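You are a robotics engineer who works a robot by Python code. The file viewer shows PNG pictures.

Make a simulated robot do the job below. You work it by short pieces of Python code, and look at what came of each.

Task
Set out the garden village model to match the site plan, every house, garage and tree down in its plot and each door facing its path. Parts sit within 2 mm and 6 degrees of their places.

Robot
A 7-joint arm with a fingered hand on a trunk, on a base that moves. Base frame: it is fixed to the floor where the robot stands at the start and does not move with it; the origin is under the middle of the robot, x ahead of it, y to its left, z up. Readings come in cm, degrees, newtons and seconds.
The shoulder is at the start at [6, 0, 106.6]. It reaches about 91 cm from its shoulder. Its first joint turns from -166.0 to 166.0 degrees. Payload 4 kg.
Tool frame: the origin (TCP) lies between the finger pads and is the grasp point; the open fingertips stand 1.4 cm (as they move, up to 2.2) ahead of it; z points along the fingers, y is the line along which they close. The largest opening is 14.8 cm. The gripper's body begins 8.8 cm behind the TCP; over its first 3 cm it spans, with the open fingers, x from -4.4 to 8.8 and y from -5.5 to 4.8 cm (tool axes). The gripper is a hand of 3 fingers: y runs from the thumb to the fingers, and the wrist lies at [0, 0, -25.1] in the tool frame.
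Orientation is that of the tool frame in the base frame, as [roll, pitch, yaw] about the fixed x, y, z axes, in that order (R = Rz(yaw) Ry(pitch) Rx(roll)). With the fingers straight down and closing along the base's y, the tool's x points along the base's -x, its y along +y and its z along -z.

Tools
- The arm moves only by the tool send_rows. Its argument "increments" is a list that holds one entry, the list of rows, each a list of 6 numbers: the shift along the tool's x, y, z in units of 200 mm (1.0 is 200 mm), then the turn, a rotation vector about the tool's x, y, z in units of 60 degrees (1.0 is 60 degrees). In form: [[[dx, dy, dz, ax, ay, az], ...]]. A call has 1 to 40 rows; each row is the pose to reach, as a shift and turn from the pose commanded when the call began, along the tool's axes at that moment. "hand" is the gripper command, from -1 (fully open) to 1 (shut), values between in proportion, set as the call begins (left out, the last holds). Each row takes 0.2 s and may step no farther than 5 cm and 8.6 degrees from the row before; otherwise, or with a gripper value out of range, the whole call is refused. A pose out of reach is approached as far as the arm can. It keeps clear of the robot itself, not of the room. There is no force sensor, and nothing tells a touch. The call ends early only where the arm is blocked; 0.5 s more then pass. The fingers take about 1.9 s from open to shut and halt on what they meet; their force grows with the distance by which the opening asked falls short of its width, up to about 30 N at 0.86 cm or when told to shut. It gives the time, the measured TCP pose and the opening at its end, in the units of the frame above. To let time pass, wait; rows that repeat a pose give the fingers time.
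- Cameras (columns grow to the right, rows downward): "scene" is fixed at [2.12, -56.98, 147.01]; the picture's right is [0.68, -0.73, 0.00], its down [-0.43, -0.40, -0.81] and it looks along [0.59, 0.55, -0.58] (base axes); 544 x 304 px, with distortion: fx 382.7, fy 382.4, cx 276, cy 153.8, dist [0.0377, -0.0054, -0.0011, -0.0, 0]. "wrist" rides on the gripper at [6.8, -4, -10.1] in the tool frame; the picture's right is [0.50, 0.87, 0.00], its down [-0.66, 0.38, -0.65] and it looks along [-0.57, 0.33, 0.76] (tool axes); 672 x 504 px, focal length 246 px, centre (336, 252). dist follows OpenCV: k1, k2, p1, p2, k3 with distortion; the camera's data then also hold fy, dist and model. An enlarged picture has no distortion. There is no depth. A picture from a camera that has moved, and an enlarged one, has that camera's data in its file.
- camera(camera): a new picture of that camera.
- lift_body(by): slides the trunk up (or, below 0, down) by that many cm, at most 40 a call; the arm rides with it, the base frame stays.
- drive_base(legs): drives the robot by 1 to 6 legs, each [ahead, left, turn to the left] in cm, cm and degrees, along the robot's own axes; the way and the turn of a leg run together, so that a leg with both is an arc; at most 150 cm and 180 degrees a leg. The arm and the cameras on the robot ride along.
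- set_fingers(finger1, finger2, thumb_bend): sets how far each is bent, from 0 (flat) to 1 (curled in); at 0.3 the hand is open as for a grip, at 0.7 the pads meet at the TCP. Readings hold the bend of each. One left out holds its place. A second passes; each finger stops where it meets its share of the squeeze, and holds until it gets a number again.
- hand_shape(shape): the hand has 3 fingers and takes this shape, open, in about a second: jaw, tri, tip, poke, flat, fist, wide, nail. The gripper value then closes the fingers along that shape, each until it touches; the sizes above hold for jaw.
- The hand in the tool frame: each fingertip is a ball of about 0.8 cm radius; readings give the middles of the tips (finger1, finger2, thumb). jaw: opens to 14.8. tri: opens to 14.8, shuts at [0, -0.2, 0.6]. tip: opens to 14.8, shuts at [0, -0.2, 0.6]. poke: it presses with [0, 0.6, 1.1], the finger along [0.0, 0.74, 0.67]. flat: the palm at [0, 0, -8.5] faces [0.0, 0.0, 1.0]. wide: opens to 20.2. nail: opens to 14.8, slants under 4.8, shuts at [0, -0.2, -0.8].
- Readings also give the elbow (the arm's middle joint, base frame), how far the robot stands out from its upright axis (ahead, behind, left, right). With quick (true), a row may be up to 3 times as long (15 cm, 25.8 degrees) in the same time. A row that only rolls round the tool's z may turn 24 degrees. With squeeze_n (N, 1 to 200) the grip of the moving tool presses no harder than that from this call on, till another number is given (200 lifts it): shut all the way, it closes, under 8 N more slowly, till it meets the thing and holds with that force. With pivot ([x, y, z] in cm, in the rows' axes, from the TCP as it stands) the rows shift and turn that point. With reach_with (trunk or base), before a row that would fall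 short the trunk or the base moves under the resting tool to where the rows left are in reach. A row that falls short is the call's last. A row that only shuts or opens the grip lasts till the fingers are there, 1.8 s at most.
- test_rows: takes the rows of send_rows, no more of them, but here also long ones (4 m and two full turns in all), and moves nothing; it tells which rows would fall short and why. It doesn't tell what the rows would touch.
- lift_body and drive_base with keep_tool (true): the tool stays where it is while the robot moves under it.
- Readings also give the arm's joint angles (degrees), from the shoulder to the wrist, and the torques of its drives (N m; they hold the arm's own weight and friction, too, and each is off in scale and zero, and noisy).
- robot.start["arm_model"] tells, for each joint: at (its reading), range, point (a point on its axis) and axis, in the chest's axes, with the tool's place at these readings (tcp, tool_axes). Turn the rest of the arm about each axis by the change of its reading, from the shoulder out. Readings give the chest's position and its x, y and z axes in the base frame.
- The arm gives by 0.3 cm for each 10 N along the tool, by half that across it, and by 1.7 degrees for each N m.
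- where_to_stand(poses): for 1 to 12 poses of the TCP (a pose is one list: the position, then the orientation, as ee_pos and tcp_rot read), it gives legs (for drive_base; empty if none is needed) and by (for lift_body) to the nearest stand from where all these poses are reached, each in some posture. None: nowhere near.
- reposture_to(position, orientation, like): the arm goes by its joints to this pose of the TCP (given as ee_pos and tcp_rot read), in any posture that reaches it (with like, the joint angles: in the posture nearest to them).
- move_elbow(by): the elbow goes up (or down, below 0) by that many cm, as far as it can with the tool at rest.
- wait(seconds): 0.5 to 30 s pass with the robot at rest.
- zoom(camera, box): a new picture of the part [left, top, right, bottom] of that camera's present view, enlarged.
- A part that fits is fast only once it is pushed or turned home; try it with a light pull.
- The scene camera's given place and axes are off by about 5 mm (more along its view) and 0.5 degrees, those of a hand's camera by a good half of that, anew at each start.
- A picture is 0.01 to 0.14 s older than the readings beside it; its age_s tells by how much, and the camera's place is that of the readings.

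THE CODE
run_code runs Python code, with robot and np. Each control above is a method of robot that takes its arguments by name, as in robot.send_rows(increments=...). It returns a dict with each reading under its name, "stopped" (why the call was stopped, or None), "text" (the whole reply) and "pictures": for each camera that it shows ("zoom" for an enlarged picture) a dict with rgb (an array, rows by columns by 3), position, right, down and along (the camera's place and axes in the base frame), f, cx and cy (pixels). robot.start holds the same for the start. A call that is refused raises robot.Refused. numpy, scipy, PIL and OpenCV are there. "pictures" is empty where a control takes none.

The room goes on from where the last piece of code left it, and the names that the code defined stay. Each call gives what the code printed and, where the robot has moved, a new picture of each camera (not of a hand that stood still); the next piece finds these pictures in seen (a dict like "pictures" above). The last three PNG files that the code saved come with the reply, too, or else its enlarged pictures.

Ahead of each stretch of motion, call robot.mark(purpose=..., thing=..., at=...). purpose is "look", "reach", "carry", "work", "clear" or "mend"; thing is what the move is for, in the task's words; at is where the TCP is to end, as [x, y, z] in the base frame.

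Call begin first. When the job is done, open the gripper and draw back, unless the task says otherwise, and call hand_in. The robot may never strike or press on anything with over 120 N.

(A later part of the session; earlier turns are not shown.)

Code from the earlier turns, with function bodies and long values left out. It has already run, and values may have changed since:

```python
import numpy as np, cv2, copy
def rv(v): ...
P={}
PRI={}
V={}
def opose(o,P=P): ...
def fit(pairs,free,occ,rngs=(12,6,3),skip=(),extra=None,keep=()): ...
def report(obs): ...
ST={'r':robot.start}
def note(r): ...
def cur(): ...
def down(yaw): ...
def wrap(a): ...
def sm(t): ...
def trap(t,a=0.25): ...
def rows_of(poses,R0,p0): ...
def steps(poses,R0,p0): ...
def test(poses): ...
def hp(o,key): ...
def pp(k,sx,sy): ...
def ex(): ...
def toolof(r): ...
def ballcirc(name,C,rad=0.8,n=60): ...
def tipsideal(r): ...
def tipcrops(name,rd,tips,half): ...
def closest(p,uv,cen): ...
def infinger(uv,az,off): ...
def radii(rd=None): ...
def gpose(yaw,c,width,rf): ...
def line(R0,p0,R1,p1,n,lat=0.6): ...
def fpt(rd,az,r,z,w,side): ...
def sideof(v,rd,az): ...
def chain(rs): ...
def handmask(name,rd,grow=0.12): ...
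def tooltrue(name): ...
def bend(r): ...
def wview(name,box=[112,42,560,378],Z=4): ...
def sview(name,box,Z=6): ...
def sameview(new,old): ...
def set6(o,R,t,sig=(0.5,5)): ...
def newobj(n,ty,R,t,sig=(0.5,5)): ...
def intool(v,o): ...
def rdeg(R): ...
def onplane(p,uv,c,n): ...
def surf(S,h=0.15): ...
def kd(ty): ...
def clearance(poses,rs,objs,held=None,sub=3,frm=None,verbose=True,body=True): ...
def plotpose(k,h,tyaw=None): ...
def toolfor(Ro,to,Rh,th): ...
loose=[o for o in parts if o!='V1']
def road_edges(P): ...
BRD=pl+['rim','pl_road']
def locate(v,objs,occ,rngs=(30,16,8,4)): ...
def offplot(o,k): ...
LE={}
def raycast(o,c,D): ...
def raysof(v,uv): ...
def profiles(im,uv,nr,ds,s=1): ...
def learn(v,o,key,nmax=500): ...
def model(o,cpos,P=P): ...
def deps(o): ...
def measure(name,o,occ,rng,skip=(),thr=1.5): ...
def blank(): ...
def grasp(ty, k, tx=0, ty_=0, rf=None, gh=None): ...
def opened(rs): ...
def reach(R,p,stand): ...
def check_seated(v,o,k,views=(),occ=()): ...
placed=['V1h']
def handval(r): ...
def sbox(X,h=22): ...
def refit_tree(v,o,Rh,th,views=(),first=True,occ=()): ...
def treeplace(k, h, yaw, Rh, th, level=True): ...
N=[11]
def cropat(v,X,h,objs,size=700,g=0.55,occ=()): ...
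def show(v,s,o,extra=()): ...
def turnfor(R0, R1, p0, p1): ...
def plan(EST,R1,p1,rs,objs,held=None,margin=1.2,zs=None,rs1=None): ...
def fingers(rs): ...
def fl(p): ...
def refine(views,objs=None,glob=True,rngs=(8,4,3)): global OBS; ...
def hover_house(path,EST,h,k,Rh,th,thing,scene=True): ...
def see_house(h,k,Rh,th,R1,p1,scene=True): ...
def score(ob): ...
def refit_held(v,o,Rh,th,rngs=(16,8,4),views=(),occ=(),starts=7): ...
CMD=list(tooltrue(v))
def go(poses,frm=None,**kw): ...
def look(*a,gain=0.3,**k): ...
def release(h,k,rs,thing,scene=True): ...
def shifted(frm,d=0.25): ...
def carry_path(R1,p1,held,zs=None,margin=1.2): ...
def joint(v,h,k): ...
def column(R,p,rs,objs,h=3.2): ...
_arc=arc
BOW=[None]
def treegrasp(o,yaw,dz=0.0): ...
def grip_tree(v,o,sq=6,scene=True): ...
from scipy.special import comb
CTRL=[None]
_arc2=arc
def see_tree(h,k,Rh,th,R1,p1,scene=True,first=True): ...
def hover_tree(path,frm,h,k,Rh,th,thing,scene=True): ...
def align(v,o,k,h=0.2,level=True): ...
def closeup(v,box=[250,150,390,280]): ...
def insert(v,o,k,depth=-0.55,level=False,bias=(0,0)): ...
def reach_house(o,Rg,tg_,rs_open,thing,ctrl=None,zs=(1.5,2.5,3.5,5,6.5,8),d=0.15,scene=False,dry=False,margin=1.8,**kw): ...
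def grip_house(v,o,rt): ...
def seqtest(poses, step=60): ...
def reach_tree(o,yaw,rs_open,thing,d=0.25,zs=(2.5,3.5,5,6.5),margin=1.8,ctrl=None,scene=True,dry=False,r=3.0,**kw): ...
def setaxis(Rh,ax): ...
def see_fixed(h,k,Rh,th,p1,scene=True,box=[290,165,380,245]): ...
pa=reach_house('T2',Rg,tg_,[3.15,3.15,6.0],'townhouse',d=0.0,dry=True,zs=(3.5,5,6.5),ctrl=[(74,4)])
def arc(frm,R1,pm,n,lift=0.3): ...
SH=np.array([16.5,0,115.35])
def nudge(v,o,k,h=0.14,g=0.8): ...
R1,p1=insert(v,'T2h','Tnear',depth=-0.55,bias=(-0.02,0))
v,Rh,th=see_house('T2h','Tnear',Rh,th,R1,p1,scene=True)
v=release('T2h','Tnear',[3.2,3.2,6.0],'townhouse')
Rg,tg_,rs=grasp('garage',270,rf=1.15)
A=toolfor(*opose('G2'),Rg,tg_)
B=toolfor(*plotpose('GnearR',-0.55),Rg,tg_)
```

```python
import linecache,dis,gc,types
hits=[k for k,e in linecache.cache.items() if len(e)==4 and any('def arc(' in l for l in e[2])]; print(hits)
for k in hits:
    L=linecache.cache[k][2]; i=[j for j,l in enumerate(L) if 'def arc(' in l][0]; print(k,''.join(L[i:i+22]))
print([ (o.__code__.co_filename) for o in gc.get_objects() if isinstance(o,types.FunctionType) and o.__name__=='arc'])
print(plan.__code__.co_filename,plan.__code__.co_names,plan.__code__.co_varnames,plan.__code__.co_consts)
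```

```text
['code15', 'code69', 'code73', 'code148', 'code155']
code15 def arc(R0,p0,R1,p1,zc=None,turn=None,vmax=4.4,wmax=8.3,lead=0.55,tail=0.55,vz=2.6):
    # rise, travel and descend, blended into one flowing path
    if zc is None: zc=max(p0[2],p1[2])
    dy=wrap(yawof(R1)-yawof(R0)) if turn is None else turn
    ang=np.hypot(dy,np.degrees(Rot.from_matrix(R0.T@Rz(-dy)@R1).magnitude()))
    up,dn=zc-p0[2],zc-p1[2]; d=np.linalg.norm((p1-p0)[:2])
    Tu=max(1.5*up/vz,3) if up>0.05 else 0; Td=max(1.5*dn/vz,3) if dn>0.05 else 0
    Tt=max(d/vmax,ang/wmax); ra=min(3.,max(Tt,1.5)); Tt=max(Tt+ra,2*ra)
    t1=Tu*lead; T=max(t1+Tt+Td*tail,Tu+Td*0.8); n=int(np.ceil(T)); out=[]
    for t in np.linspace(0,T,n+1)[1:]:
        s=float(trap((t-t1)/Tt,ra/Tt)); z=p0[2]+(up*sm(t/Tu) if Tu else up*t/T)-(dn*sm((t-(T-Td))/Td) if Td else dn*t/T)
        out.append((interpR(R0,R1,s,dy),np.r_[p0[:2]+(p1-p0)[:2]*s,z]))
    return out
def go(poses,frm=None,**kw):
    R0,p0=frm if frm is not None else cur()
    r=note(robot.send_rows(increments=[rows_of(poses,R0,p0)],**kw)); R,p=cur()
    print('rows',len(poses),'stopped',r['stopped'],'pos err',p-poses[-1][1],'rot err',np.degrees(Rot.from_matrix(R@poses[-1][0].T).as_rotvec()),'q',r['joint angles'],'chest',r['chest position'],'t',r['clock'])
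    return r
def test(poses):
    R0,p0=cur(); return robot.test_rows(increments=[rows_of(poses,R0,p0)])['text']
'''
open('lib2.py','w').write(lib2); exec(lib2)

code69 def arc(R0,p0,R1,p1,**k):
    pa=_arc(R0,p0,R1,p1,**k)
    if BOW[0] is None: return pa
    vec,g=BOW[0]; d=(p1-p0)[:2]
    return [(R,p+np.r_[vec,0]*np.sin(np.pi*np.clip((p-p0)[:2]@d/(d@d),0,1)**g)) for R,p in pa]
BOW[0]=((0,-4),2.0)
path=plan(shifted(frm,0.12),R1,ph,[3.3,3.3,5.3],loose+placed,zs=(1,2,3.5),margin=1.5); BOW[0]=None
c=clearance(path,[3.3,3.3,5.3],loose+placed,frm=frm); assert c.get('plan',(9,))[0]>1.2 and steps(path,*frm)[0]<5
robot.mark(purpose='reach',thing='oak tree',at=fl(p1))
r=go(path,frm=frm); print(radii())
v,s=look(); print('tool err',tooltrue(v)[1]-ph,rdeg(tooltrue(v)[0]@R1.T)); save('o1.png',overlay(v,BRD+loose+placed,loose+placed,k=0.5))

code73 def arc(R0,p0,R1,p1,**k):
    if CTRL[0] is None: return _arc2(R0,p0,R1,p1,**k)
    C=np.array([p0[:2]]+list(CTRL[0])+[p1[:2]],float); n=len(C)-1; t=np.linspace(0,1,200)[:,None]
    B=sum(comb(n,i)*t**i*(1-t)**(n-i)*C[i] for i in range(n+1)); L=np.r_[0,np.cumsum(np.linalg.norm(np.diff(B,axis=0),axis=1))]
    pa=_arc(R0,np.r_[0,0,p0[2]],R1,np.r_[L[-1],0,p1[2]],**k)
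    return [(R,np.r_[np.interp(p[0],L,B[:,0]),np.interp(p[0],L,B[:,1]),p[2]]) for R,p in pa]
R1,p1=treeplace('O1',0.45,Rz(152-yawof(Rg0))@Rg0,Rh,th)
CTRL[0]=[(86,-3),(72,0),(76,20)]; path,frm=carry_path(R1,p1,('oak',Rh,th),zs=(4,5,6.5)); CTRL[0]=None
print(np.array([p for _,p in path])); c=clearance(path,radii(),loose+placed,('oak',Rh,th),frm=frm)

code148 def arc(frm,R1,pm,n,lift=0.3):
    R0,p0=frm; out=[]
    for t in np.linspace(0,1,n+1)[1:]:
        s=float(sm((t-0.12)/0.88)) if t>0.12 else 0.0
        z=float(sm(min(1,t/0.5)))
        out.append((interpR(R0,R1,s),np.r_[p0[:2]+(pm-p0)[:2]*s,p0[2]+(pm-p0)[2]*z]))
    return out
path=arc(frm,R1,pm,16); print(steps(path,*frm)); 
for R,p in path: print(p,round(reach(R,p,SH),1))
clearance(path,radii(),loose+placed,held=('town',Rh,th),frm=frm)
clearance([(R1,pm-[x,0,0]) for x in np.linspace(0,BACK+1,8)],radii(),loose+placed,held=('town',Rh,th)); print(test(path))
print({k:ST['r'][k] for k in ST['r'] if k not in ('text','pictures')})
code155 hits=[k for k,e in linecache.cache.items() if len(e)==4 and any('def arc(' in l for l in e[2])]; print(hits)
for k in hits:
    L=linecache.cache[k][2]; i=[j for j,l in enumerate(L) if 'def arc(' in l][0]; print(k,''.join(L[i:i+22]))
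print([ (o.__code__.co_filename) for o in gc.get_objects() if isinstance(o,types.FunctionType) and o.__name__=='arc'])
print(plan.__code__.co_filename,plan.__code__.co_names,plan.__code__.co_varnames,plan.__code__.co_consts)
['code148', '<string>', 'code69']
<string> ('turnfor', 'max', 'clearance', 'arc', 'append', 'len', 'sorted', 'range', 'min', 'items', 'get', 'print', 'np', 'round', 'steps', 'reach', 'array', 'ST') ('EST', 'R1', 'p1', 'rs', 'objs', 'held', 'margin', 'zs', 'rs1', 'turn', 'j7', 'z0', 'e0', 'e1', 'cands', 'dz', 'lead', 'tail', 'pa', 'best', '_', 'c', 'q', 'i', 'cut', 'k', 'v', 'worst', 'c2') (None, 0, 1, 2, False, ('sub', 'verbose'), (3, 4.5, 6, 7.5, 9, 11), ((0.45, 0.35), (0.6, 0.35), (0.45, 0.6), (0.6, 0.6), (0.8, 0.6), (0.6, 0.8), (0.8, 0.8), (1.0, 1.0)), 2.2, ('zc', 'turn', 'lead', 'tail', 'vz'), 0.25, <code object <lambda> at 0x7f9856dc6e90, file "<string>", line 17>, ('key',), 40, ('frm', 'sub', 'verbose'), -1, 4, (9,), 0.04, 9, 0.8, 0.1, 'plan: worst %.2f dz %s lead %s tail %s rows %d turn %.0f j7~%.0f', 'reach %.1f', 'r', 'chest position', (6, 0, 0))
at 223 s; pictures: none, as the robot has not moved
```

```python
def arc(R0,p0,R1,p1,**k):
    if CTRL[0] is None: return _arc2(R0,p0,R1,p1,**k)
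    C=np.array([p0[:2]]+list(CTRL[0])+[p1[:2]],float); n=len(C)-1; t=np.linspace(0,1,200)[:,None]
    B=sum(comb(n,i)*t**i*(1-t)**(n-i)*C[i] for i in range(n+1)); L=np.r_[0,np.cumsum(np.linalg.norm(np.diff(B,axis=0),axis=1))]
    pa=_arc(R0,np.r_[0,0,p0[2]],R1,np.r_[L[-1],0,p1[2]],**k)
    return [(R,np.r_[np.interp(p[0],L,B[:,0]),np.interp(p[0],L,B[:,1]),p[2]]) for R,p in pa]
print(CTRL,BOW,callable(comb),callable(trap),callable(sm),callable(wrap))
pa=reach_house('G2',Rg,tg_,[3.2,3.2,6.25],'garage',d=0.22,dry=True,zs=(3.5,5,6.5)); print(test(pa))
for R,p in pa: print(p,round(reach(R,p,SH),1))
print(P['d_garage'])
```

```text
[None] [None] True True True True
plan: worst -0.07 dz 5 lead 0.6 tail 0.35 rows 17 turn -24 j7~13 [4.4 2.3] {'T2h': (0.59, 1), 'board': (1.85, 0), 'G2': (1.91, 16)} reach 61.1
clear {'T2h': (0.59, 1), 'table': (1.07, 19), 'G2': (1.27, 18), 'board': (1.68, 0)}
(np.float64(4.385943366021515), np.float64(2.3349086239842434)) [ 2.1  1.7  0.2  0.   0.   0.   0.   0.   0.   0.   0.   0.  -0.4 -1.8 -2.1 -1.3 -0.9 -0.6 -0.2]
every row is in reach
fingertips at the last pose, as now bent (base frame): [[59.4, -46.7, 82.1], [55.5, -44.4, 82.2], [60.8, -38.7, 82.1]]
[50.84  1.81 85.88] 32.3
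[50.84  1.81 87.98] 32.1
[50.94  1.16 89.64] 32.1
[51.27 -0.92 89.85] 32.6
[51.83 -4.45 89.85] 33.6
[52.51 -8.78 89.85] 35.3
[ 53.2  -13.11  89.85] 37.4
[ 53.88 -17.44  89.85] 39.9
[ 54.56 -21.77  89.85] 42.8
[ 55.25 -26.11  89.85] 45.9
[ 55.93 -30.44  89.85] 49.2
[ 56.62 -34.77  89.85] 52.6
[ 57.29 -39.04  89.85] 56.2
[ 57.8  -42.24  89.4 ] 59.0
[ 58.07 -44.    87.56] 60.6
[ 58.13 -44.38  85.49] 61.0
[ 58.13 -44.38  84.19] 61.1
[ 58.13 -44.38  83.26] 61.2
[ 58.13 -44.38  82.71] 61.3
[ 58.13 -44.38  82.52] 61.3
[1.59 1.39 2.19 3.09 1.7  0.11 1.1  0.6 ]
at 223 s; pictures: scene, wrist
```

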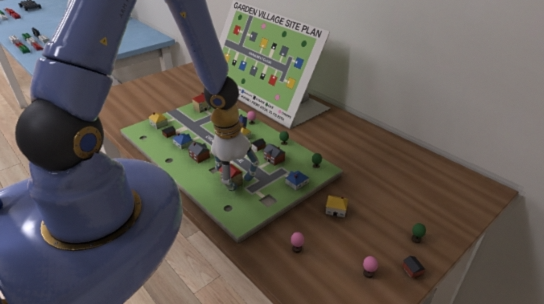

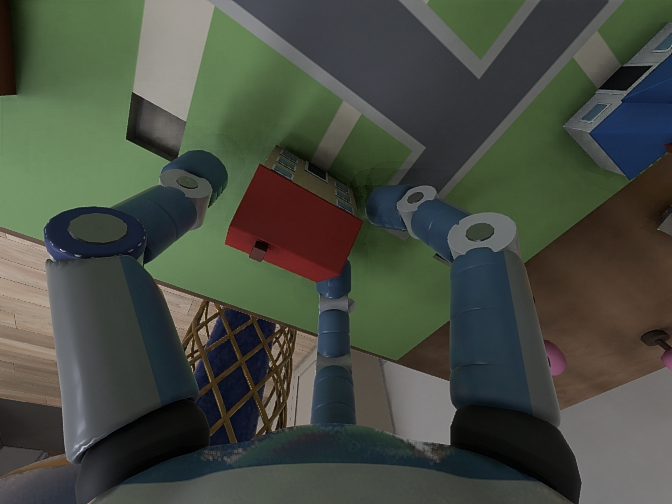

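```python
v=reach_house('G2',Rg,tg_,[3.2,3.2,6.25],'garage',d=0.22,zs=(6,),scene=True)
```

```text
plan: worst -0.07 dz 6 lead 0.6 tail 0.35 rows 18 turn -24 j7~13 [4.3 2.3] {'T2h': (0.59, 1), 'board': (1.76, 0), 'G2': (1.91, 17)} reach 61.1
clear {'T2h': (0.59, 1), 'table': (1.07, 20), 'G2': (1.27, 19), 'board': (1.62, 0)}
(np.float64(4.300613179020316), np.float64(2.2894823715259096)) [ 1.9  2.   1.1  0.   0.   0.   0.   0.   0.   0.   0.   0.  -0.2 -1.4 -2.1 -1.9 -1.2 -0.9 -0.5 -0.2]
rows 21 stopped None q [29.1, 75.1, -39.9, 58.2, 45.5, 60.5, 49.3] chest z 115.3 t 227.3
[3.21 3.18 6.3 ]
W106 G2:152/155,0.3 K_a:1/4,2.2 K_b:56/73,0.8 O_a:1/5,2.9
view corr [-0.02 -0.13 -0.03 -0.07  0.15 -0.09] sd [0.02 0.02 0.02 0.09 0.09 0.03]
true-cmd [-0.27 -0.06 -0.  ] [ 0.03  0.01 -0.29]
part off [ 0.21 -0.18 -0.  ]
at 227 s; pictures: scene, wrist, o1.png
```

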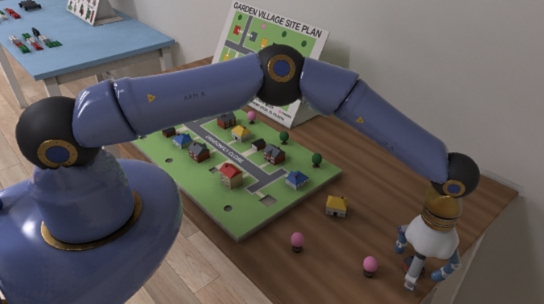

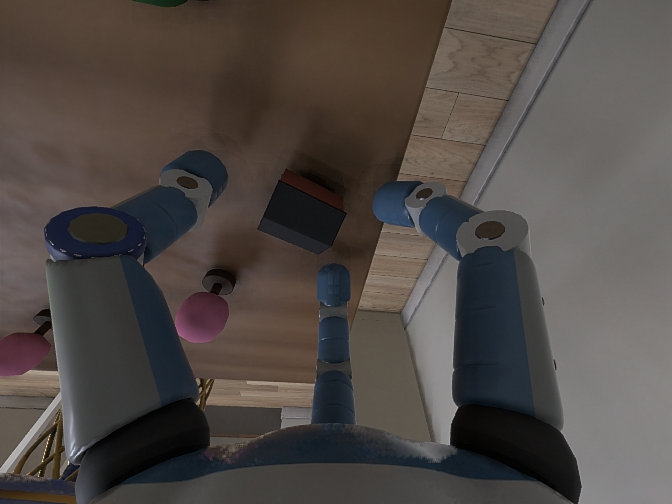

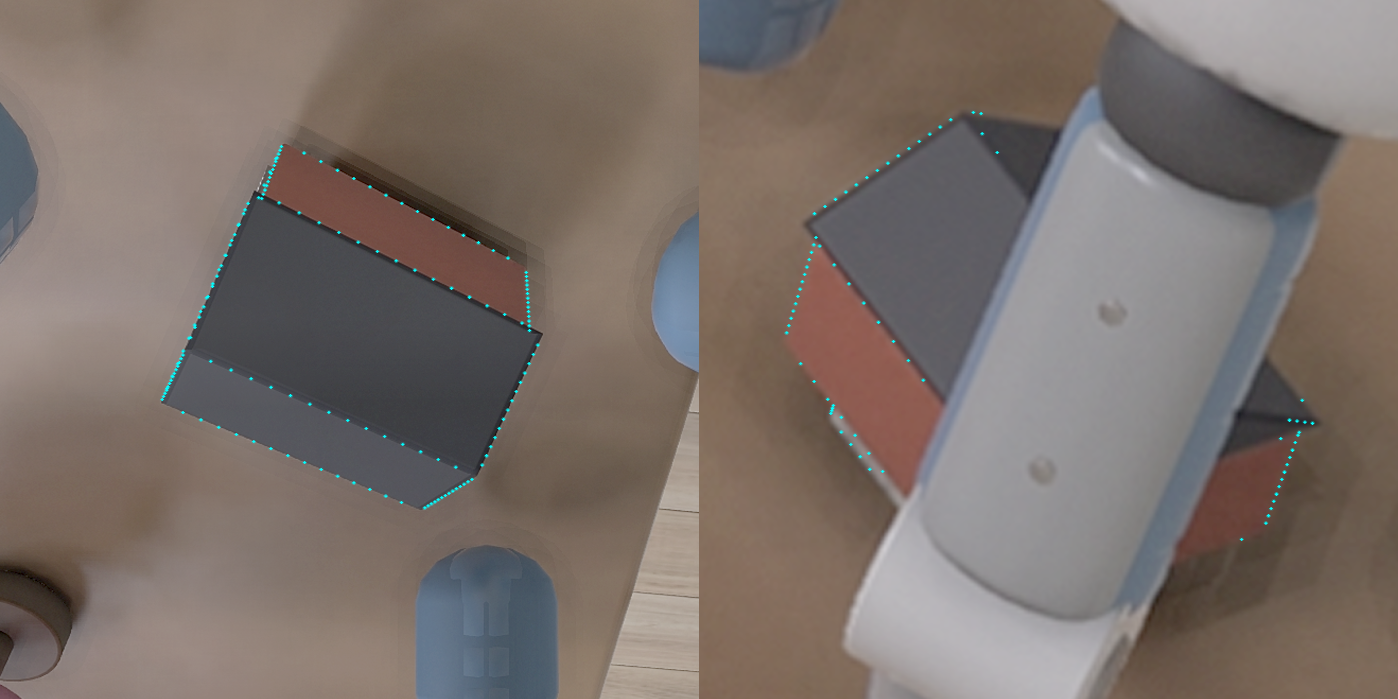

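```python
EST=tooltrue(v); R1,p1=toolfor(*opose('G2'),Rg,tg_); p1=EST[1]+(p1-EST[1])*0.8
go([(EST[0],EST[1]+(p1-EST[1])*0.7),(EST[0],p1)],frm=EST)
v,s=look(); print('part off',intool(v,'G2')[1]-tg_, rdeg(intool(v,'G2')[0]@Rg.T)); show(v,s,'G2')
```

```text
rows 2 stopped None q [28.9, 75.2, -39.9, 57.7, 45.4, 60.6, 49.8] chest z 115.3 t 228.2
W107 G2:143/155,0.5 K_b:57/76,0.8 O_a:11/25,0.9
view corr [-0.01  0.08 -0.08  0.08 -0.12 -0.01] sd [0.01 0.02 0.01 0.08 0.06 0.03]
true-cmd [-0.06  0.04  0.04] [ 0.13 -0.14 -0.16]
part off [-0.05  0.1   0.05] [-0.18 -0.06 -0.25]
at 228 s; pictures: scene, wrist, o1.png
```

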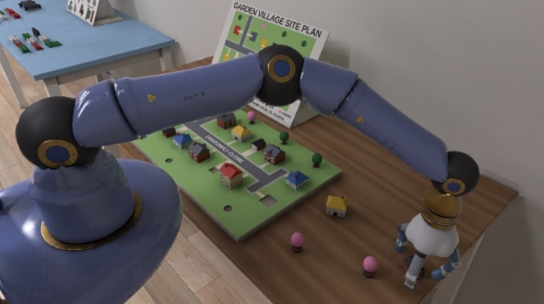

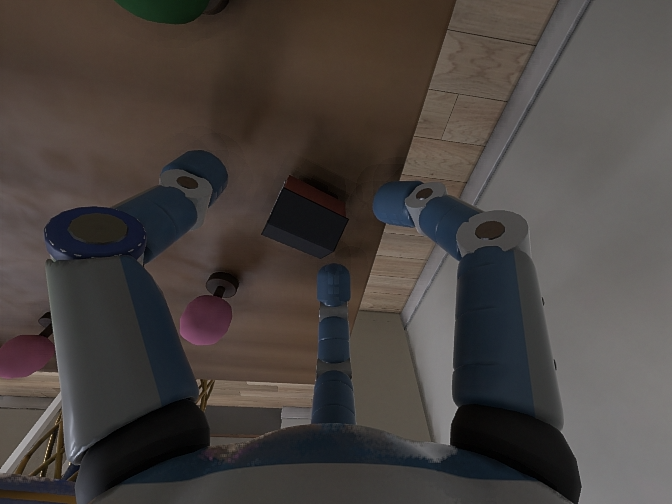

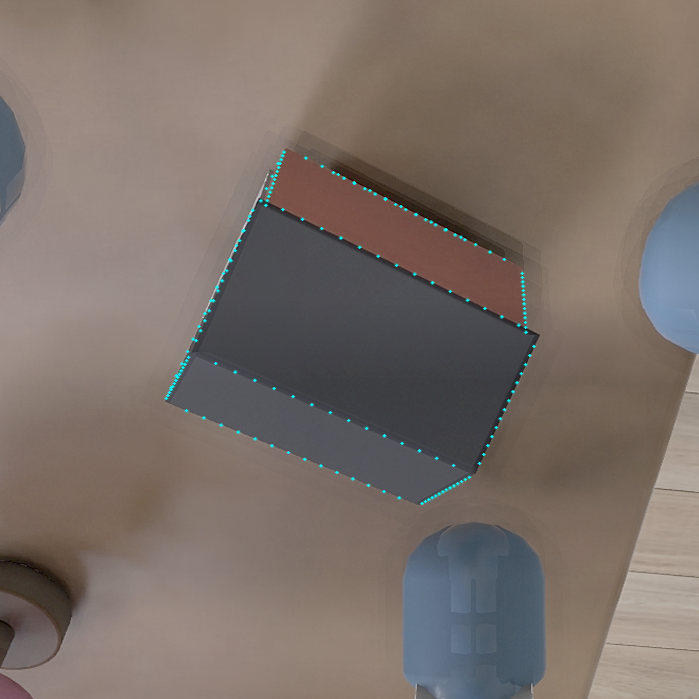

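```python
w,Rh,th=grip_house(v,'G2',3.75)
print(rdeg(Rh@Rg.T), th-tg_); print((np.array(ST['r']['fingertips'])-th)@Rh)
R1,p1=toolfor(*plotpose('GnearR',0.5),Rh,th); CTRL[0]=None
path,frm=carry_path(R1,p1,('garage',Rh,th),margin=1.5); print(steps(path,*frm))
for R,p in path: print(p,rdeg(R@down(0).T)[2].round(0))
clearance(path,radii(),loose+placed,held=('garage',Rh,th),frm=frm)
print(column(*toolfor(*plotpose('GnearR',-0.55),Rh,th),radii(),placed,h=6)); print(test(path))
```

```text
fingers [2.07 2.18 3.8 ] [0.88 0.91 0.58] t 229.4
[1.3  1.36 3.9 ] [0.73 0.67 0.58]
starts [134, 97, 86, 50, 46, 43, 43]
W108 G2h:82/100,0.5 G2h~:227/296,0.2
in hand [-0.29 -1.56  2.42] axis [ 0.07 -2.65] sd [0.01 0.01 0.01 0.23 0.33 0.21]
[-2.66  0.06  5.62] [-0.29  0.12  0.02]
[[-2.18 -1.61  1.59]
 [-2.43  0.62  1.64]
 [ 2.27 -0.09  1.95]]
plan: worst 0.16 dz 7.5 lead 0.45 tail 0.35 rows 21 turn -62 j7~177 [4.3 4.8] {'table*': (0.22, 0), 'board*': (0.95, 20), 'T2h': (1.15, 20), 'table': (1.29, 0), 'board': (1.86, 20)} reach 34.2
(np.float64(4.346132083245064), np.float64(4.781250594817885))
[ 58.25 -44.33  83.09] -27.0
[ 58.25 -44.33  84.54] -27.0
[ 58.25 -44.33  86.51] -27.0
[ 58.17 -43.84  88.66] -28.0
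[ 57.88 -41.95  90.65] -30.0
[ 57.36 -38.65  92.1 ] -33.0
[ 56.69 -34.4   92.68] -38.0
[ 56.02 -30.12  92.68] -43.0
[ 55.34 -25.83  92.68] -48.0
[ 54.67 -21.55  92.68] -53.0
[ 54.   -17.26  92.68] -57.0
[ 53.32 -12.98  92.68] -62.0
[52.65 -8.7  92.68] -67.0
[51.98 -4.41 92.68] -72.0
[51.3  -0.13 92.68] -76.0
[50.63  4.16 92.65] -81.0
[50.04  7.92 91.68] -85.0
[49.67 10.29 89.81] -88.0
[49.51 11.25 87.67] -89.0
[49.51 11.28 85.91] -89.0
[49.51 11.28 85.18] -89.0
[49.51 11.28 84.86] -89.0
[49.51 11.28 84.73] -89.0
clear {'table*': (0.13, 0), 'board*': (0.5, 22), 'T2h': (1.06, 22), 'table': (1.2, 0), 'board': (1.41, 22)}
{'board': 0.36, 'T2h': 0.88}
every row is in reach
fingertips at the last pose, as now bent (base frame): [[49.0, 10.2, 83.8], [48.9, 12.5, 83.9], [53.5, 11.4, 84.2]]
at 230 s; pictures: scene, wrist, o1.png
```

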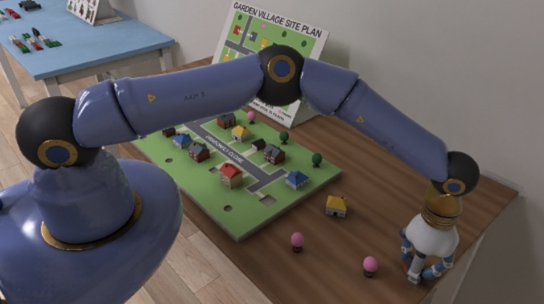

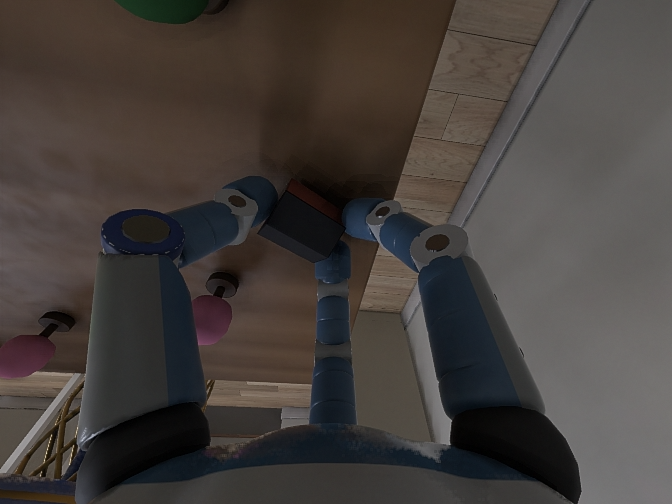

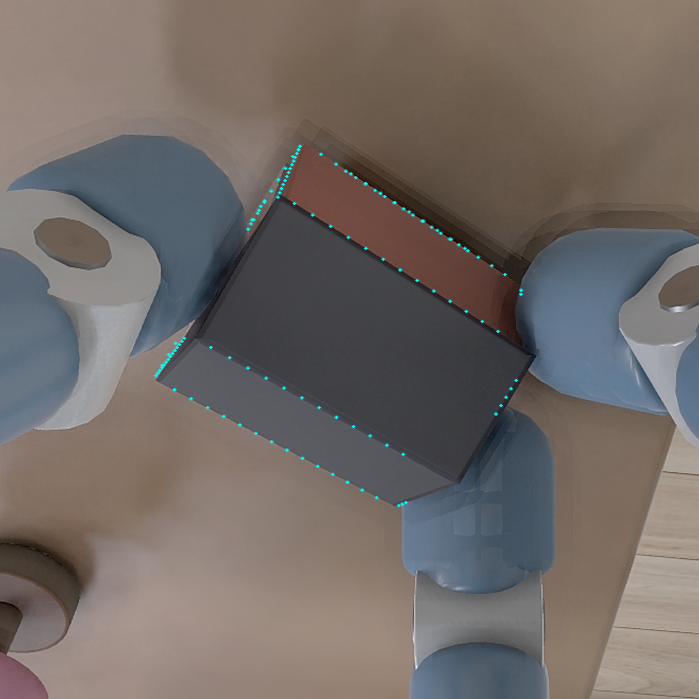

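```python
r=note(robot.wait(seconds=0.5)); ft=np.array(r['fingertips']); print(radii(),ft)
N[0]+=1; w='W%d'%N[0]; wview(w,[245,160,385,280],Z=6); sameview(w,v); handmask(w,r,0.0)
Rh,th,oh=refit_held(w,'G2h',Rh,th,rngs=(20,12,6,4),starts=14); 
s='S%d'%N[0]; sview(s,sbox(opose('G2')[1]+[0,0,2])); handmask(s,r,0.0)
show(w,(s,),'G2h'); print(rdeg(Rh@Rg.T), th-tg_); print((ft-th)@Rh)
```

```text
[1.18 1.08 3.71] [[ 0.81  0.86  0.65]
 [-0.88  0.62  0.58]
 [ 0.04 -3.71  0.52]]
starts [126, 112, 109, 71, 63, 43, 38, 38, 30, 30, 27, 26, 23, 22]
W109 G2h:75/95,0.4 G2h~:233/296,0.1
in hand [-0.42 -1.56  2.32] axis [-0.43 -1.7 ] sd [0.01 0.01 0.01 0.14 0.18 0.13]
[-1.66  0.59 10.39] [-0.42  0.12 -0.08]
[[-2.2  -1.66  1.58]
 [-2.27  0.04  1.67]
 [ 2.15 -0.08  1.86]]
at 230 s; pictures: scene, wrist, o1.png
```

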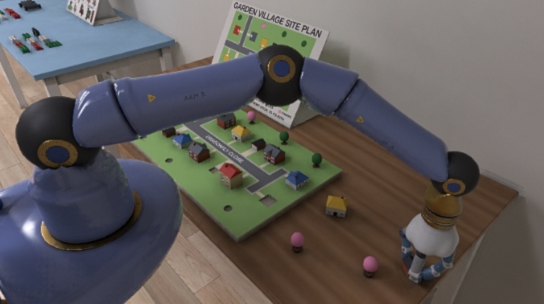

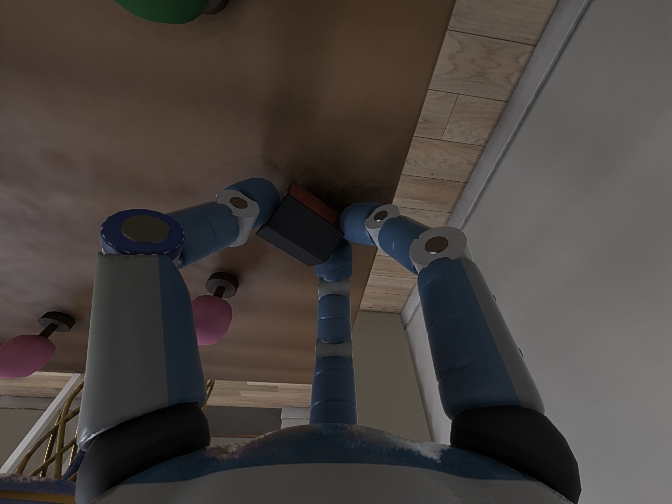

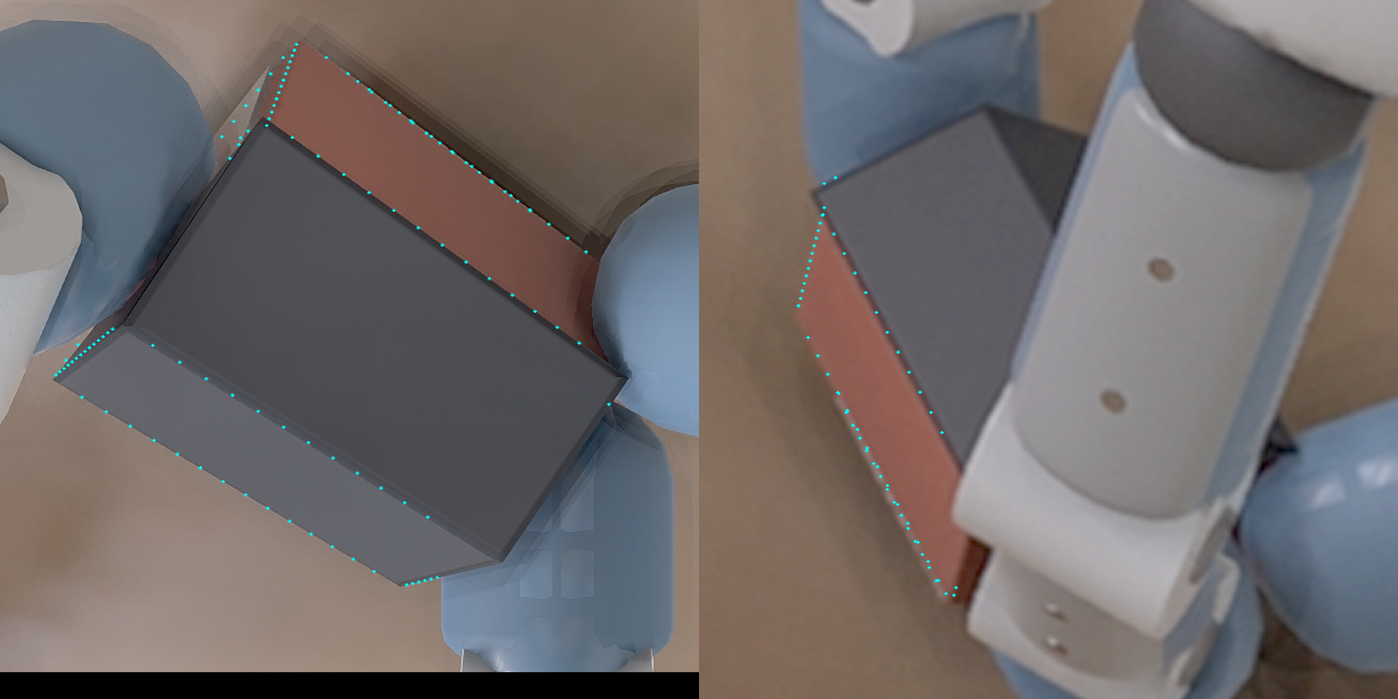

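```python
R1,p1=toolfor(*plotpose('GnearR',0.5),Rh,th); robot.mark(purpose='carry',thing='garage',at=fl(p1))
frm=tuple(CMD); pl=frm[1]+[0,0,2.2]
go([(frm[0],frm[1]+[0,0,z]) for z in (0.5,1.5,2.2)],frm=frm); r=ST['r']; ft=np.array(r['fingertips']); print(radii(),ft)
newobj('G2h','garage',CMD[0]@Rh,CMD[0]@th+CMD[1])
v,s=look(occ=['G2h'],gain=0)
w=closeup(v,box=[245,160,385,280]); Rh,th,oh=refit_held(w,'G2h',Rh,th,rngs=(20,12,6,4),starts=14); show(w,(),'G2h'); print(rdeg(Rh@Rg.T), th-tg_); print((ft-th)@Rh)
```

```text
rows 3 stopped None q [28.4, 72.9, -40.4, 58.6, 44.6, 62.1, 50.0] chest z 115.3 t 231.5
[1.23 1.03 3.79] [[ 1.01  0.71  0.57]
 [-0.9   0.5   0.56]
 [-0.01 -3.79  0.64]]
W110 K_a:26/34,0.3 K_b:62/81,0.7 O_a:13/26,1.2
view corr [-0.    0.04 -0.04  0.03 -0.09  0.09] sd [0.02 0.02 0.02 0.06 0.09 0.02]
true-cmd [ 0.08  0.08 -0.03] [ 0.07 -0.13 -0.06]
starts [138, 135, 135, 134, 133, 120, 120, 120, 119, 100, 100, 100, 99, 98]
W111 G2h:82/100,0.2 G2h~:242/296,0.1
in hand [-0.44 -1.59  2.35] axis [-0.43 -3.21] sd [0.01 0.01 0.01 0.1  0.14 0.1 ]
[-3.16  0.73 10.84] [-0.44  0.08 -0.05]
[[-2.08 -1.88  1.63]
 [-2.23  0.03  1.67]
 [ 2.15 -0.04  1.82]]
at 231 s; pictures: scene, wrist, o1.png
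```

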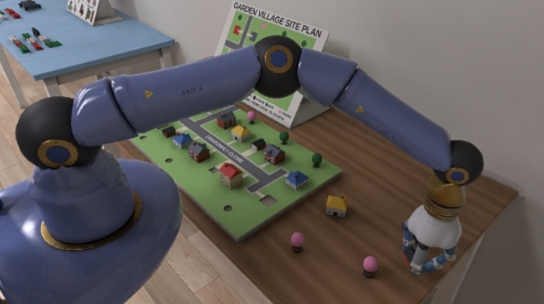

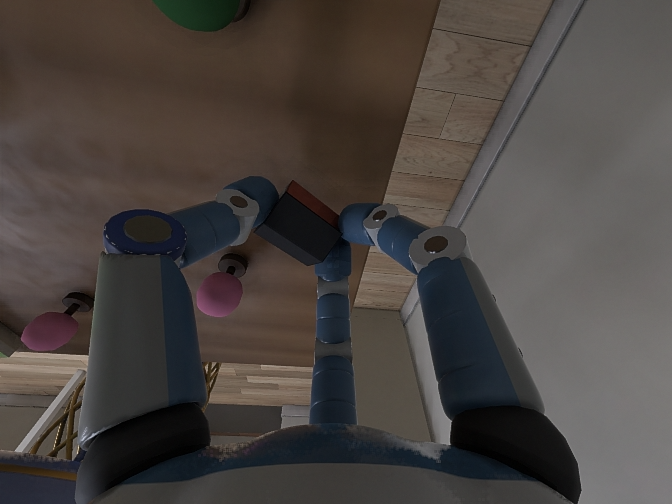

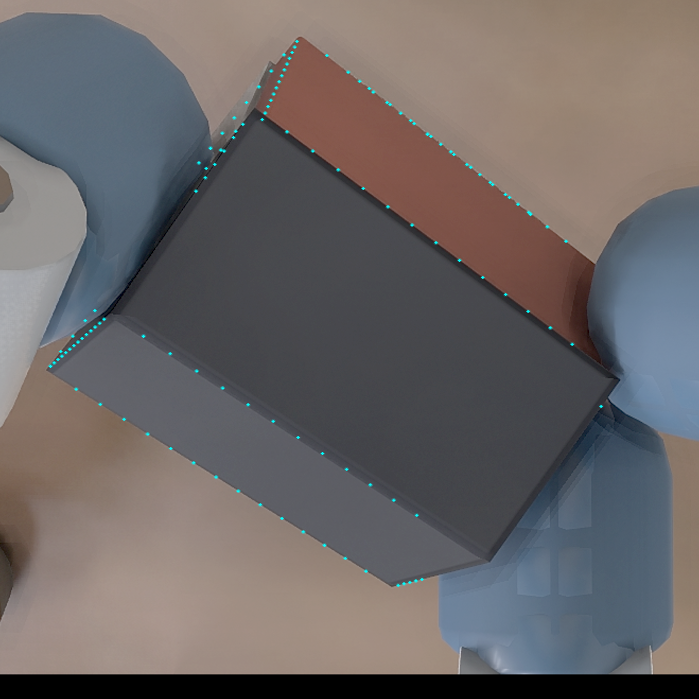

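```python
R1,p1=toolfor(*plotpose('GnearR',0.5),Rh,th); CTRL[0]=None
path,frm=carry_path(R1,p1,('garage',Rh,th),margin=1.5); print(steps(path,*frm),[round(float(p[2]),1) for _,p in path])
c=clearance(path,radii(),loose+placed,held=('garage',Rh,th),frm=frm); t=test(path); print(t)
print(column(*toolfor(*plotpose('GnearR',-0.55),Rh,th),radii(),placed,h=6))
assert 'every row' in t and c.get('T2h',(9,))[0]>0.6 and c.get('T2h*',(9,))[0]>1.0
v,Rh,th=hover_house(path,frm,'G2h','GnearR',Rh,th,'garage',scene=True)
```

```text
plan: worst 0.16 dz 7.5 lead 0.45 tail 0.35 rows 20 turn -57 j7~172 [4.4 4.5] {'T2h': (0.62, 19), 'board*': (0.95, 19), 'board': (1.75, 19)} reach 33.8
(np.float64(4.382754407801628), np.float64(4.453076376567768)) [85.4, 87.2, 89.3, 91.3, 92.5, 92.6, 92.6, 92.6, 92.6, 92.6, 92.6, 92.6, 92.6, 92.6, 92.6, 91.7, 89.8, 87.6, 85.8, 85.1, 84.8, 84.6]
clear {'board*': (0.5, 21), 'T2h': (0.51, 21), 'board': (1.3, 21)}
every row is in reach
fingertips at the last pose, as now bent (base frame): [[48.9, 9.8, 84.0], [48.9, 11.6, 84.1], [53.2, 11.2, 84.3]]
{'board': 0.25, 'T2h': 0.35}
Traceback (most recent call last):
  File "code162", line 5, in <module>
    assert 'every row' in t and c.get('T2h',(9,))[0]>0.6 and c.get('T2h*',(9,))[0]>1.0
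           ^^^^^^^^^^^^^^^^^^^^^^^^^^^^^^^^^^^^^^^^^^^^^^^^^^^^^^^^^^^^^^^^^^^^^^^^^^^
AssertionError
at 231 s; pictures: scene, wrist
```

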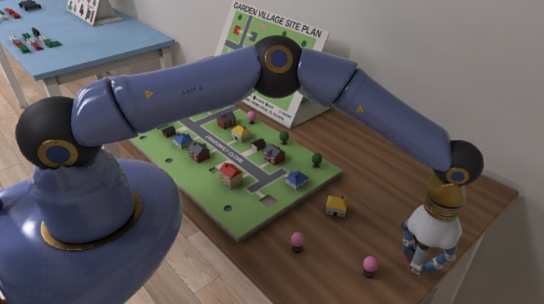

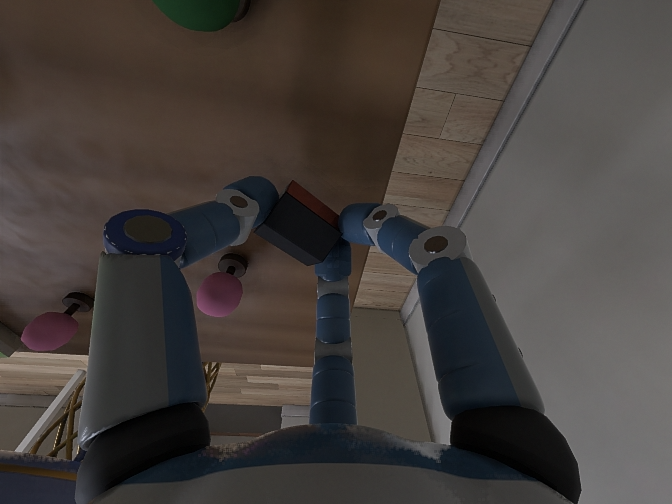

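```python
Rb,pb=toolfor(*plotpose('GnearR',-0.55),Rh,th); print(Rb,pb, rdeg(Rb@down(0).T))
for rr in (1.2,1.8,2.3,2.8):
    print(rr,column(Rb,pb,[rr,rr,4.6],placed,h=6),[ (h,column(Rb,pb+[0,0,h],[rr,rr,4.6],['T2h'],h=0).get('T2h')) for h in (0,1,2,3)])
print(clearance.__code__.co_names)
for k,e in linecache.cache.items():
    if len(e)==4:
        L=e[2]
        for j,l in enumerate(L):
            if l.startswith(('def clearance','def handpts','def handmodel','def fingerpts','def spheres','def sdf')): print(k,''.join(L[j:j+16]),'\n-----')
```

```text
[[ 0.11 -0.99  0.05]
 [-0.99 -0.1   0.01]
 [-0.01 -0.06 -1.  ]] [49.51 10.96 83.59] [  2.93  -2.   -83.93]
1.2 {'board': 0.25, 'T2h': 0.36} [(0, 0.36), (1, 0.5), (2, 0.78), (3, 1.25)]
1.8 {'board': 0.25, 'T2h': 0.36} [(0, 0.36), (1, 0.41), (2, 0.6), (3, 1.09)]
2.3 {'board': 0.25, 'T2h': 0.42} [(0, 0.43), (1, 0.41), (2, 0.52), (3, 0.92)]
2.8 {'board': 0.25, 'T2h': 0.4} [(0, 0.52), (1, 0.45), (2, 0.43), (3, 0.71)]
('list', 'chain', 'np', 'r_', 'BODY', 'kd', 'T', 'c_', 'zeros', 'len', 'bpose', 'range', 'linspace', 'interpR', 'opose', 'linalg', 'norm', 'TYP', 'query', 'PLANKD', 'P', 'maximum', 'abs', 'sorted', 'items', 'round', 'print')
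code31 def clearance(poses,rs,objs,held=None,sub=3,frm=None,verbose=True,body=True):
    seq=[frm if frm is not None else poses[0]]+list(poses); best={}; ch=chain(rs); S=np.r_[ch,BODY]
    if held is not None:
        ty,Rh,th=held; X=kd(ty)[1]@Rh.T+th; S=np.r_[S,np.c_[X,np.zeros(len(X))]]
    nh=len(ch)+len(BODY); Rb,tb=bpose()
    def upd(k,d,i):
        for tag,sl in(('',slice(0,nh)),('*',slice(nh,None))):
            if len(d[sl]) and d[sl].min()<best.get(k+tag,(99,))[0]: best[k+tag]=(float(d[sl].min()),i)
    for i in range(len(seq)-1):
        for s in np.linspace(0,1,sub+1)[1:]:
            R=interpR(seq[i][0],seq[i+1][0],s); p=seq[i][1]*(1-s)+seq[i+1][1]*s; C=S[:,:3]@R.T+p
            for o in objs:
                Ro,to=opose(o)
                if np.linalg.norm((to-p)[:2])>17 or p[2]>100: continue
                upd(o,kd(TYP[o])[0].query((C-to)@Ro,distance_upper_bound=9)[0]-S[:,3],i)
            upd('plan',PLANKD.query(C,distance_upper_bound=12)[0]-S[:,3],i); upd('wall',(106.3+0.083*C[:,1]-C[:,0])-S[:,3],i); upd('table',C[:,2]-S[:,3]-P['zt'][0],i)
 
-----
at 231 s; pictures: none, as the robot has not moved
```

```python
R1,p1=toolfor(*plotpose('GnearR',0.55),Rh,th); p1=p1+[0,0.1,0]; CTRL[0]=[(56,14)]
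path,frm=carry_path(R1,p1,('garage',Rh,th),margin=1.5,zs=(7.5,)); CTRL[0]=None; print(steps(path,*frm)); 
for R,p in path[-10:]: print(p)
c=clearance(path,radii(),loose+placed,held=('garage',Rh,th),frm=frm); t=test(path); print(t)
assert 'every row' in t and c.get('T2h',(9,))[0]>0.5 and c.get('T2h*',(9,))[0]>1.0 and c.get('V1h',(9,))[0]>0.8
v,Rh,th=hover_house(path,frm,'G2h','GnearR',Rh,th,'garage',scene=True)
```

```text
plan: worst 0.16 dz 7.5 lead 0.45 tail 0.35 rows 21 turn -57 j7~172 [4.3 4.2] {'T2h': (0.71, 20), 'board*': (1.0, 20), 'board': (1.8, 20)} reach 33.8
(np.float64(4.261794166427109), np.float64(4.197073089449125))
[55.06 -2.07 92.64]
[54.34  2.12 92.64]
[53.35  6.27 92.58]
[52.01  9.66 91.53]
[50.4  11.17 89.65]
[49.53 11.07 87.55]
[49.51 11.06 85.84]
[49.51 11.06 85.14]
[49.51 11.06 84.82]
[49.51 11.06 84.69]
clear {'board*': (0.55, 22), 'T2h': (0.6, 22), 'board': (1.35, 22)}
every row is in reach
fingertips at the last pose, as now bent (base frame): [[48.9, 9.9, 84.1], [48.9, 11.7, 84.1], [53.2, 11.3, 84.3]]
rows 23 stopped None q [-55.8, 46.0, -41.6, 131.0, 75.8, 28.7, 126.0] chest z 115.38 t 236.4
[0.99 1.12 3.93]
W112 pl_GnearR:10/10,0.4 pl_O4:13/13,0.5 pl_K3:19/19,0.3 rim:10/10,0.1 pl_road:92/101,0.1
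view corr [-0.13 -0.01 -0.04 -0.01  0.   -0.04] sd [0.01 0.01 0.   0.02 0.03 0.01]
true-cmd [ 0.11 -0.09 -0.02] [-0.21 -0.02 -0.24]
tool err [ 0.11 -0.09 -0.02] [-0.21 -0.02 -0.24]
starts [139, 133, 133, 132, 122, 122, 115]
W112 G2h:90/107,0.4 G2h~:209/296,0.1
in hand [-0.49 -1.7   2.31] axis [-1.7 -1.2] sd [0.01 0.01 0.01 0.14 0.14 0.2 ]
off (array([0.21, 0.08, 0.57]), array([-1.05, -2.27, -1.96]))
S112 G2h:30/35,1.3
at 236 s; pictures: scene, wrist, o1.png
```

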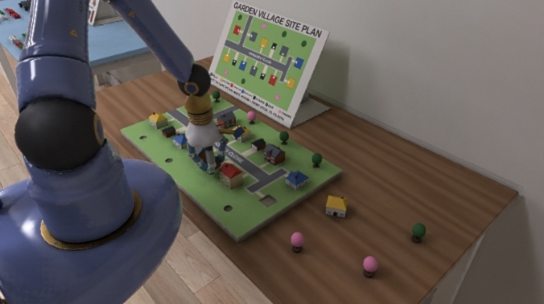

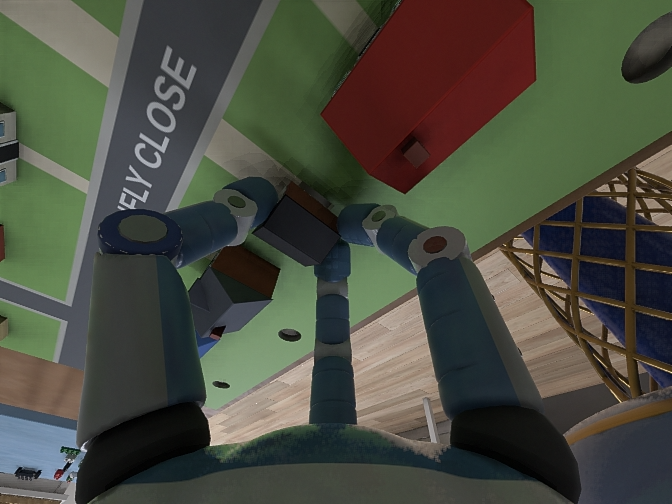

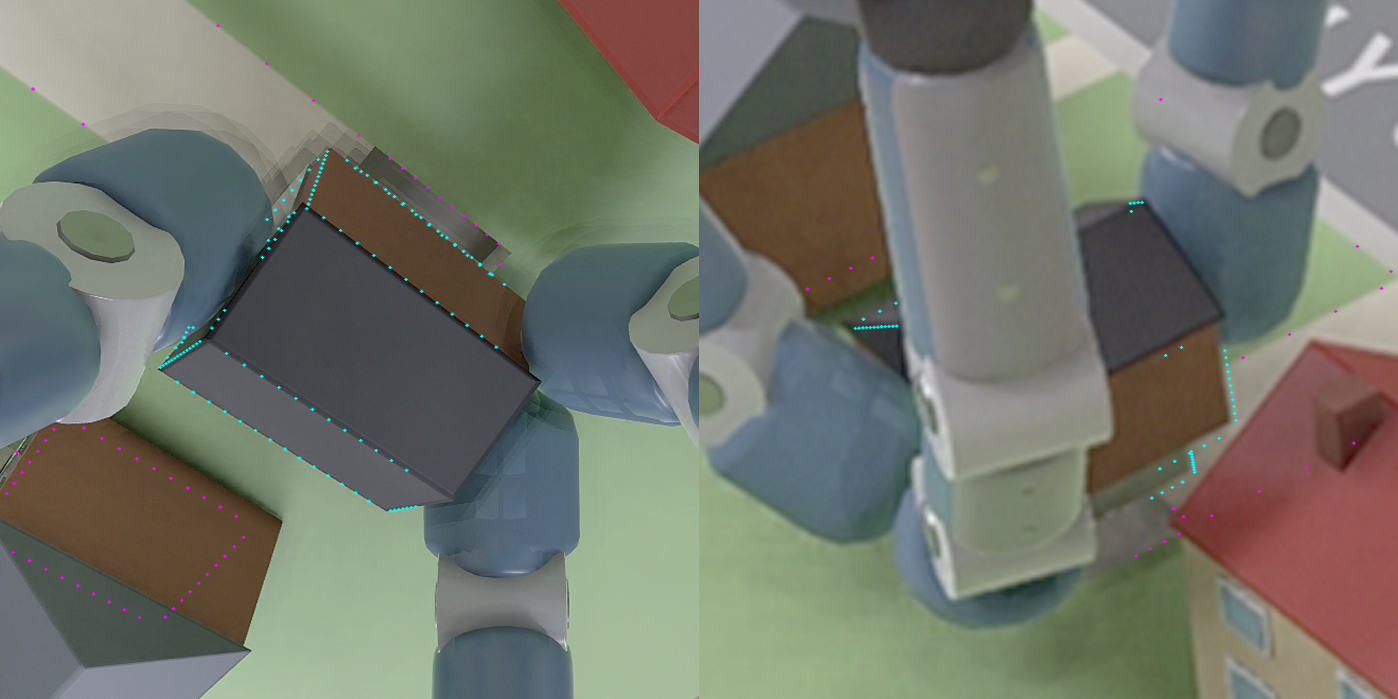

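```python
def multi(v,h,k,box=[245,160,385,280],n=12,le=True):
    s='S'+v[1:]; w=closeup(v,box=box); res=[]; rnd=np.random.RandomState(3); base=P['o_'+h].copy(); pri=PRI['o_'+h]
    pairs=[(w,h)]+([(w,h+'~')] if le and h in LE else [])+([(s,h)] if s in V else [])
    for i in range(n):
        P['o_'+h]=base.copy()
        if i:
            Ro,to=opose(h); a=rnd.randn(3)*[2.2,2.2,0.8]; c=np.array([0,0,2.0]); set6(h,rv(a)@Ro,to+c-rv(a)@c+rnd.randn(3)*0.05); PRI['o_'+h]=pri
        oh,sd=fit(pairs,['o_'+h],loose+placed,rngs=(20,12,6,4),skip=(4,5)); res.append((score(oh),P['o_'+h].copy(),offplot(h,k)))
    res.sort(key=lambda x:-x[0])
    for x in res[:6]: print(round(x[0]),x[2])
    P['o_'+h]=res[0][1].copy(); oh,sd=fit(pairs,['o_'+h],loose+placed,rngs=(4,3),skip=(4,5)); report(oh); print('off',offplot(h,k))
    Rh,th=intool(v,h); print('in hand',th,np.degrees(Rh[:2,2])); show(w,(s,) if s in V else (),h,BRD); return Rh,th
Rh,th=multi(v,'G2h','GnearR')
```

```text
159 (array([0.2 , 0.08, 0.57]), array([-1.02, -2.26, -1.94]))
159 (array([0.2 , 0.08, 0.57]), array([-1.02, -2.26, -1.94]))
159 (array([0.2 , 0.08, 0.57]), array([-1.02, -2.26, -1.94]))
159 (array([0.2 , 0.08, 0.57]), array([-1.02, -2.26, -1.94]))
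159 (array([0.2 , 0.08, 0.57]), array([-1.02, -2.26, -1.94]))
159 (array([0.2 , 0.08, 0.57]), array([-1.02, -2.25, -1.93]))
W113 G2h:95/117,0.4 G2h~:218/296,0.2
S112 G2h:30/35,1.2
off (array([0.2 , 0.08, 0.57]), array([-1.03, -2.21, -1.9 ]))
in hand [-0.49 -1.69  2.31] [-1.67 -1.25]
at 236 s; pictures: o1.png
```

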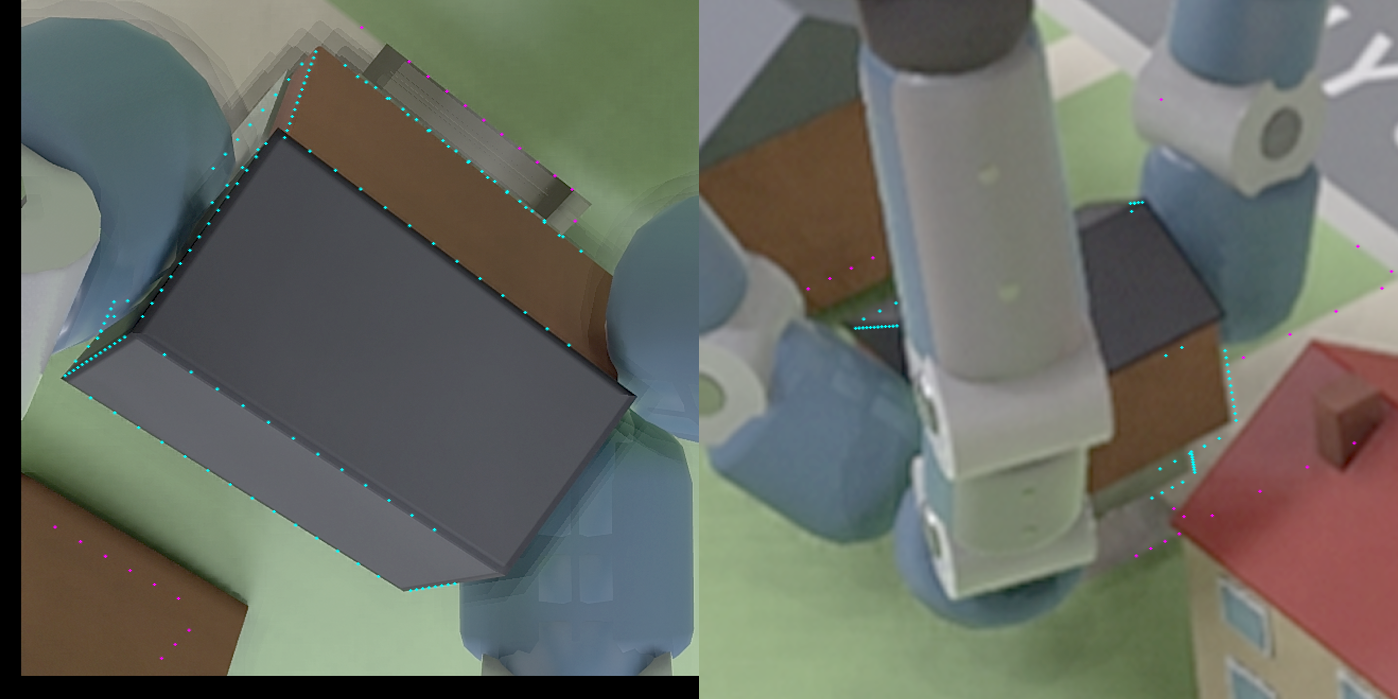

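```python
Rb,pb=toolfor(*plotpose('GnearR',-0.55),Rh,th); print(column(Rb,pb,radii(),placed,h=2))
R1,p1=align(v,'G2h','GnearR',h=0.25); print(radii())
v,Rh,th=see_house('G2h','GnearR',Rh,th,R1,p1,scene=True); Rh,th=multi(v,'G2h','GnearR',n=6)
```

```text
{'T2h': 0.08, 'board': 0.25}
rows 4 stopped None q [-53.4, 46.7, -40.9, 130.0, 74.4, 31.3, 123.9] chest z 115.38 t 237.6
[0.99 1.12 3.93]
W114 pl_O4:19/19,0.5 pl_K3:18/18,0.4 rim:9/9,0.2 pl_road:82/93,0.1
view corr [-0.06  0.08  0.05  0.12  0.09 -0.02] sd [0.01 0.01 0.   0.02 0.03 0.01]
true-cmd [-0.02  0.03 -0.06] [ 0.16 -0.05  0.07]
tool err [-0.09  0.09 -0.04] [ 0.31 -0.03  0.24]
starts [131, 131, 131, 131, 131, 130, 130]
W114 G2h:85/101,0.3 G2h~:202/296,0.2
in hand [-0.49 -1.7   2.31] axis [-1.69 -1.22] sd [0.01 0.01 0.01 0.16 0.14 0.21]
off (array([-0.1 ,  0.11,  0.21]), array([ 0.29, -0.04,  0.19]))
S114 G2h:33/34,0.7
166 (array([-0.1 ,  0.1 ,  0.21]), array([ 0.3 , -0.11,  0.16]))
165 (array([-0.1 ,  0.1 ,  0.21]), array([ 0.3 , -0.11,  0.16]))
165 (array([-0.1 ,  0.1 ,  0.21]), array([ 0.3 , -0.11,  0.16]))
165 (array([-0.1 ,  0.1 ,  0.21]), array([ 0.3 , -0.11,  0.16]))
165 (array([-0.1 ,  0.1 ,  0.21]), array([ 0.3 , -0.11,  0.16]))
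165 (array([-0.1 ,  0.1 ,  0.21]), array([ 0.3 , -0.11,  0.16]))
W115 G2h:85/108,0.3 G2h~:225/296,0.2
S114 G2h:33/34,0.7
off (array([-0.1 ,  0.11,  0.21]), array([ 0.31, -0.06,  0.21]))
in hand [-0.49 -1.69  2.31] [-1.68 -1.19]
at 238 s; pictures: scene, wrist, o1.png
```

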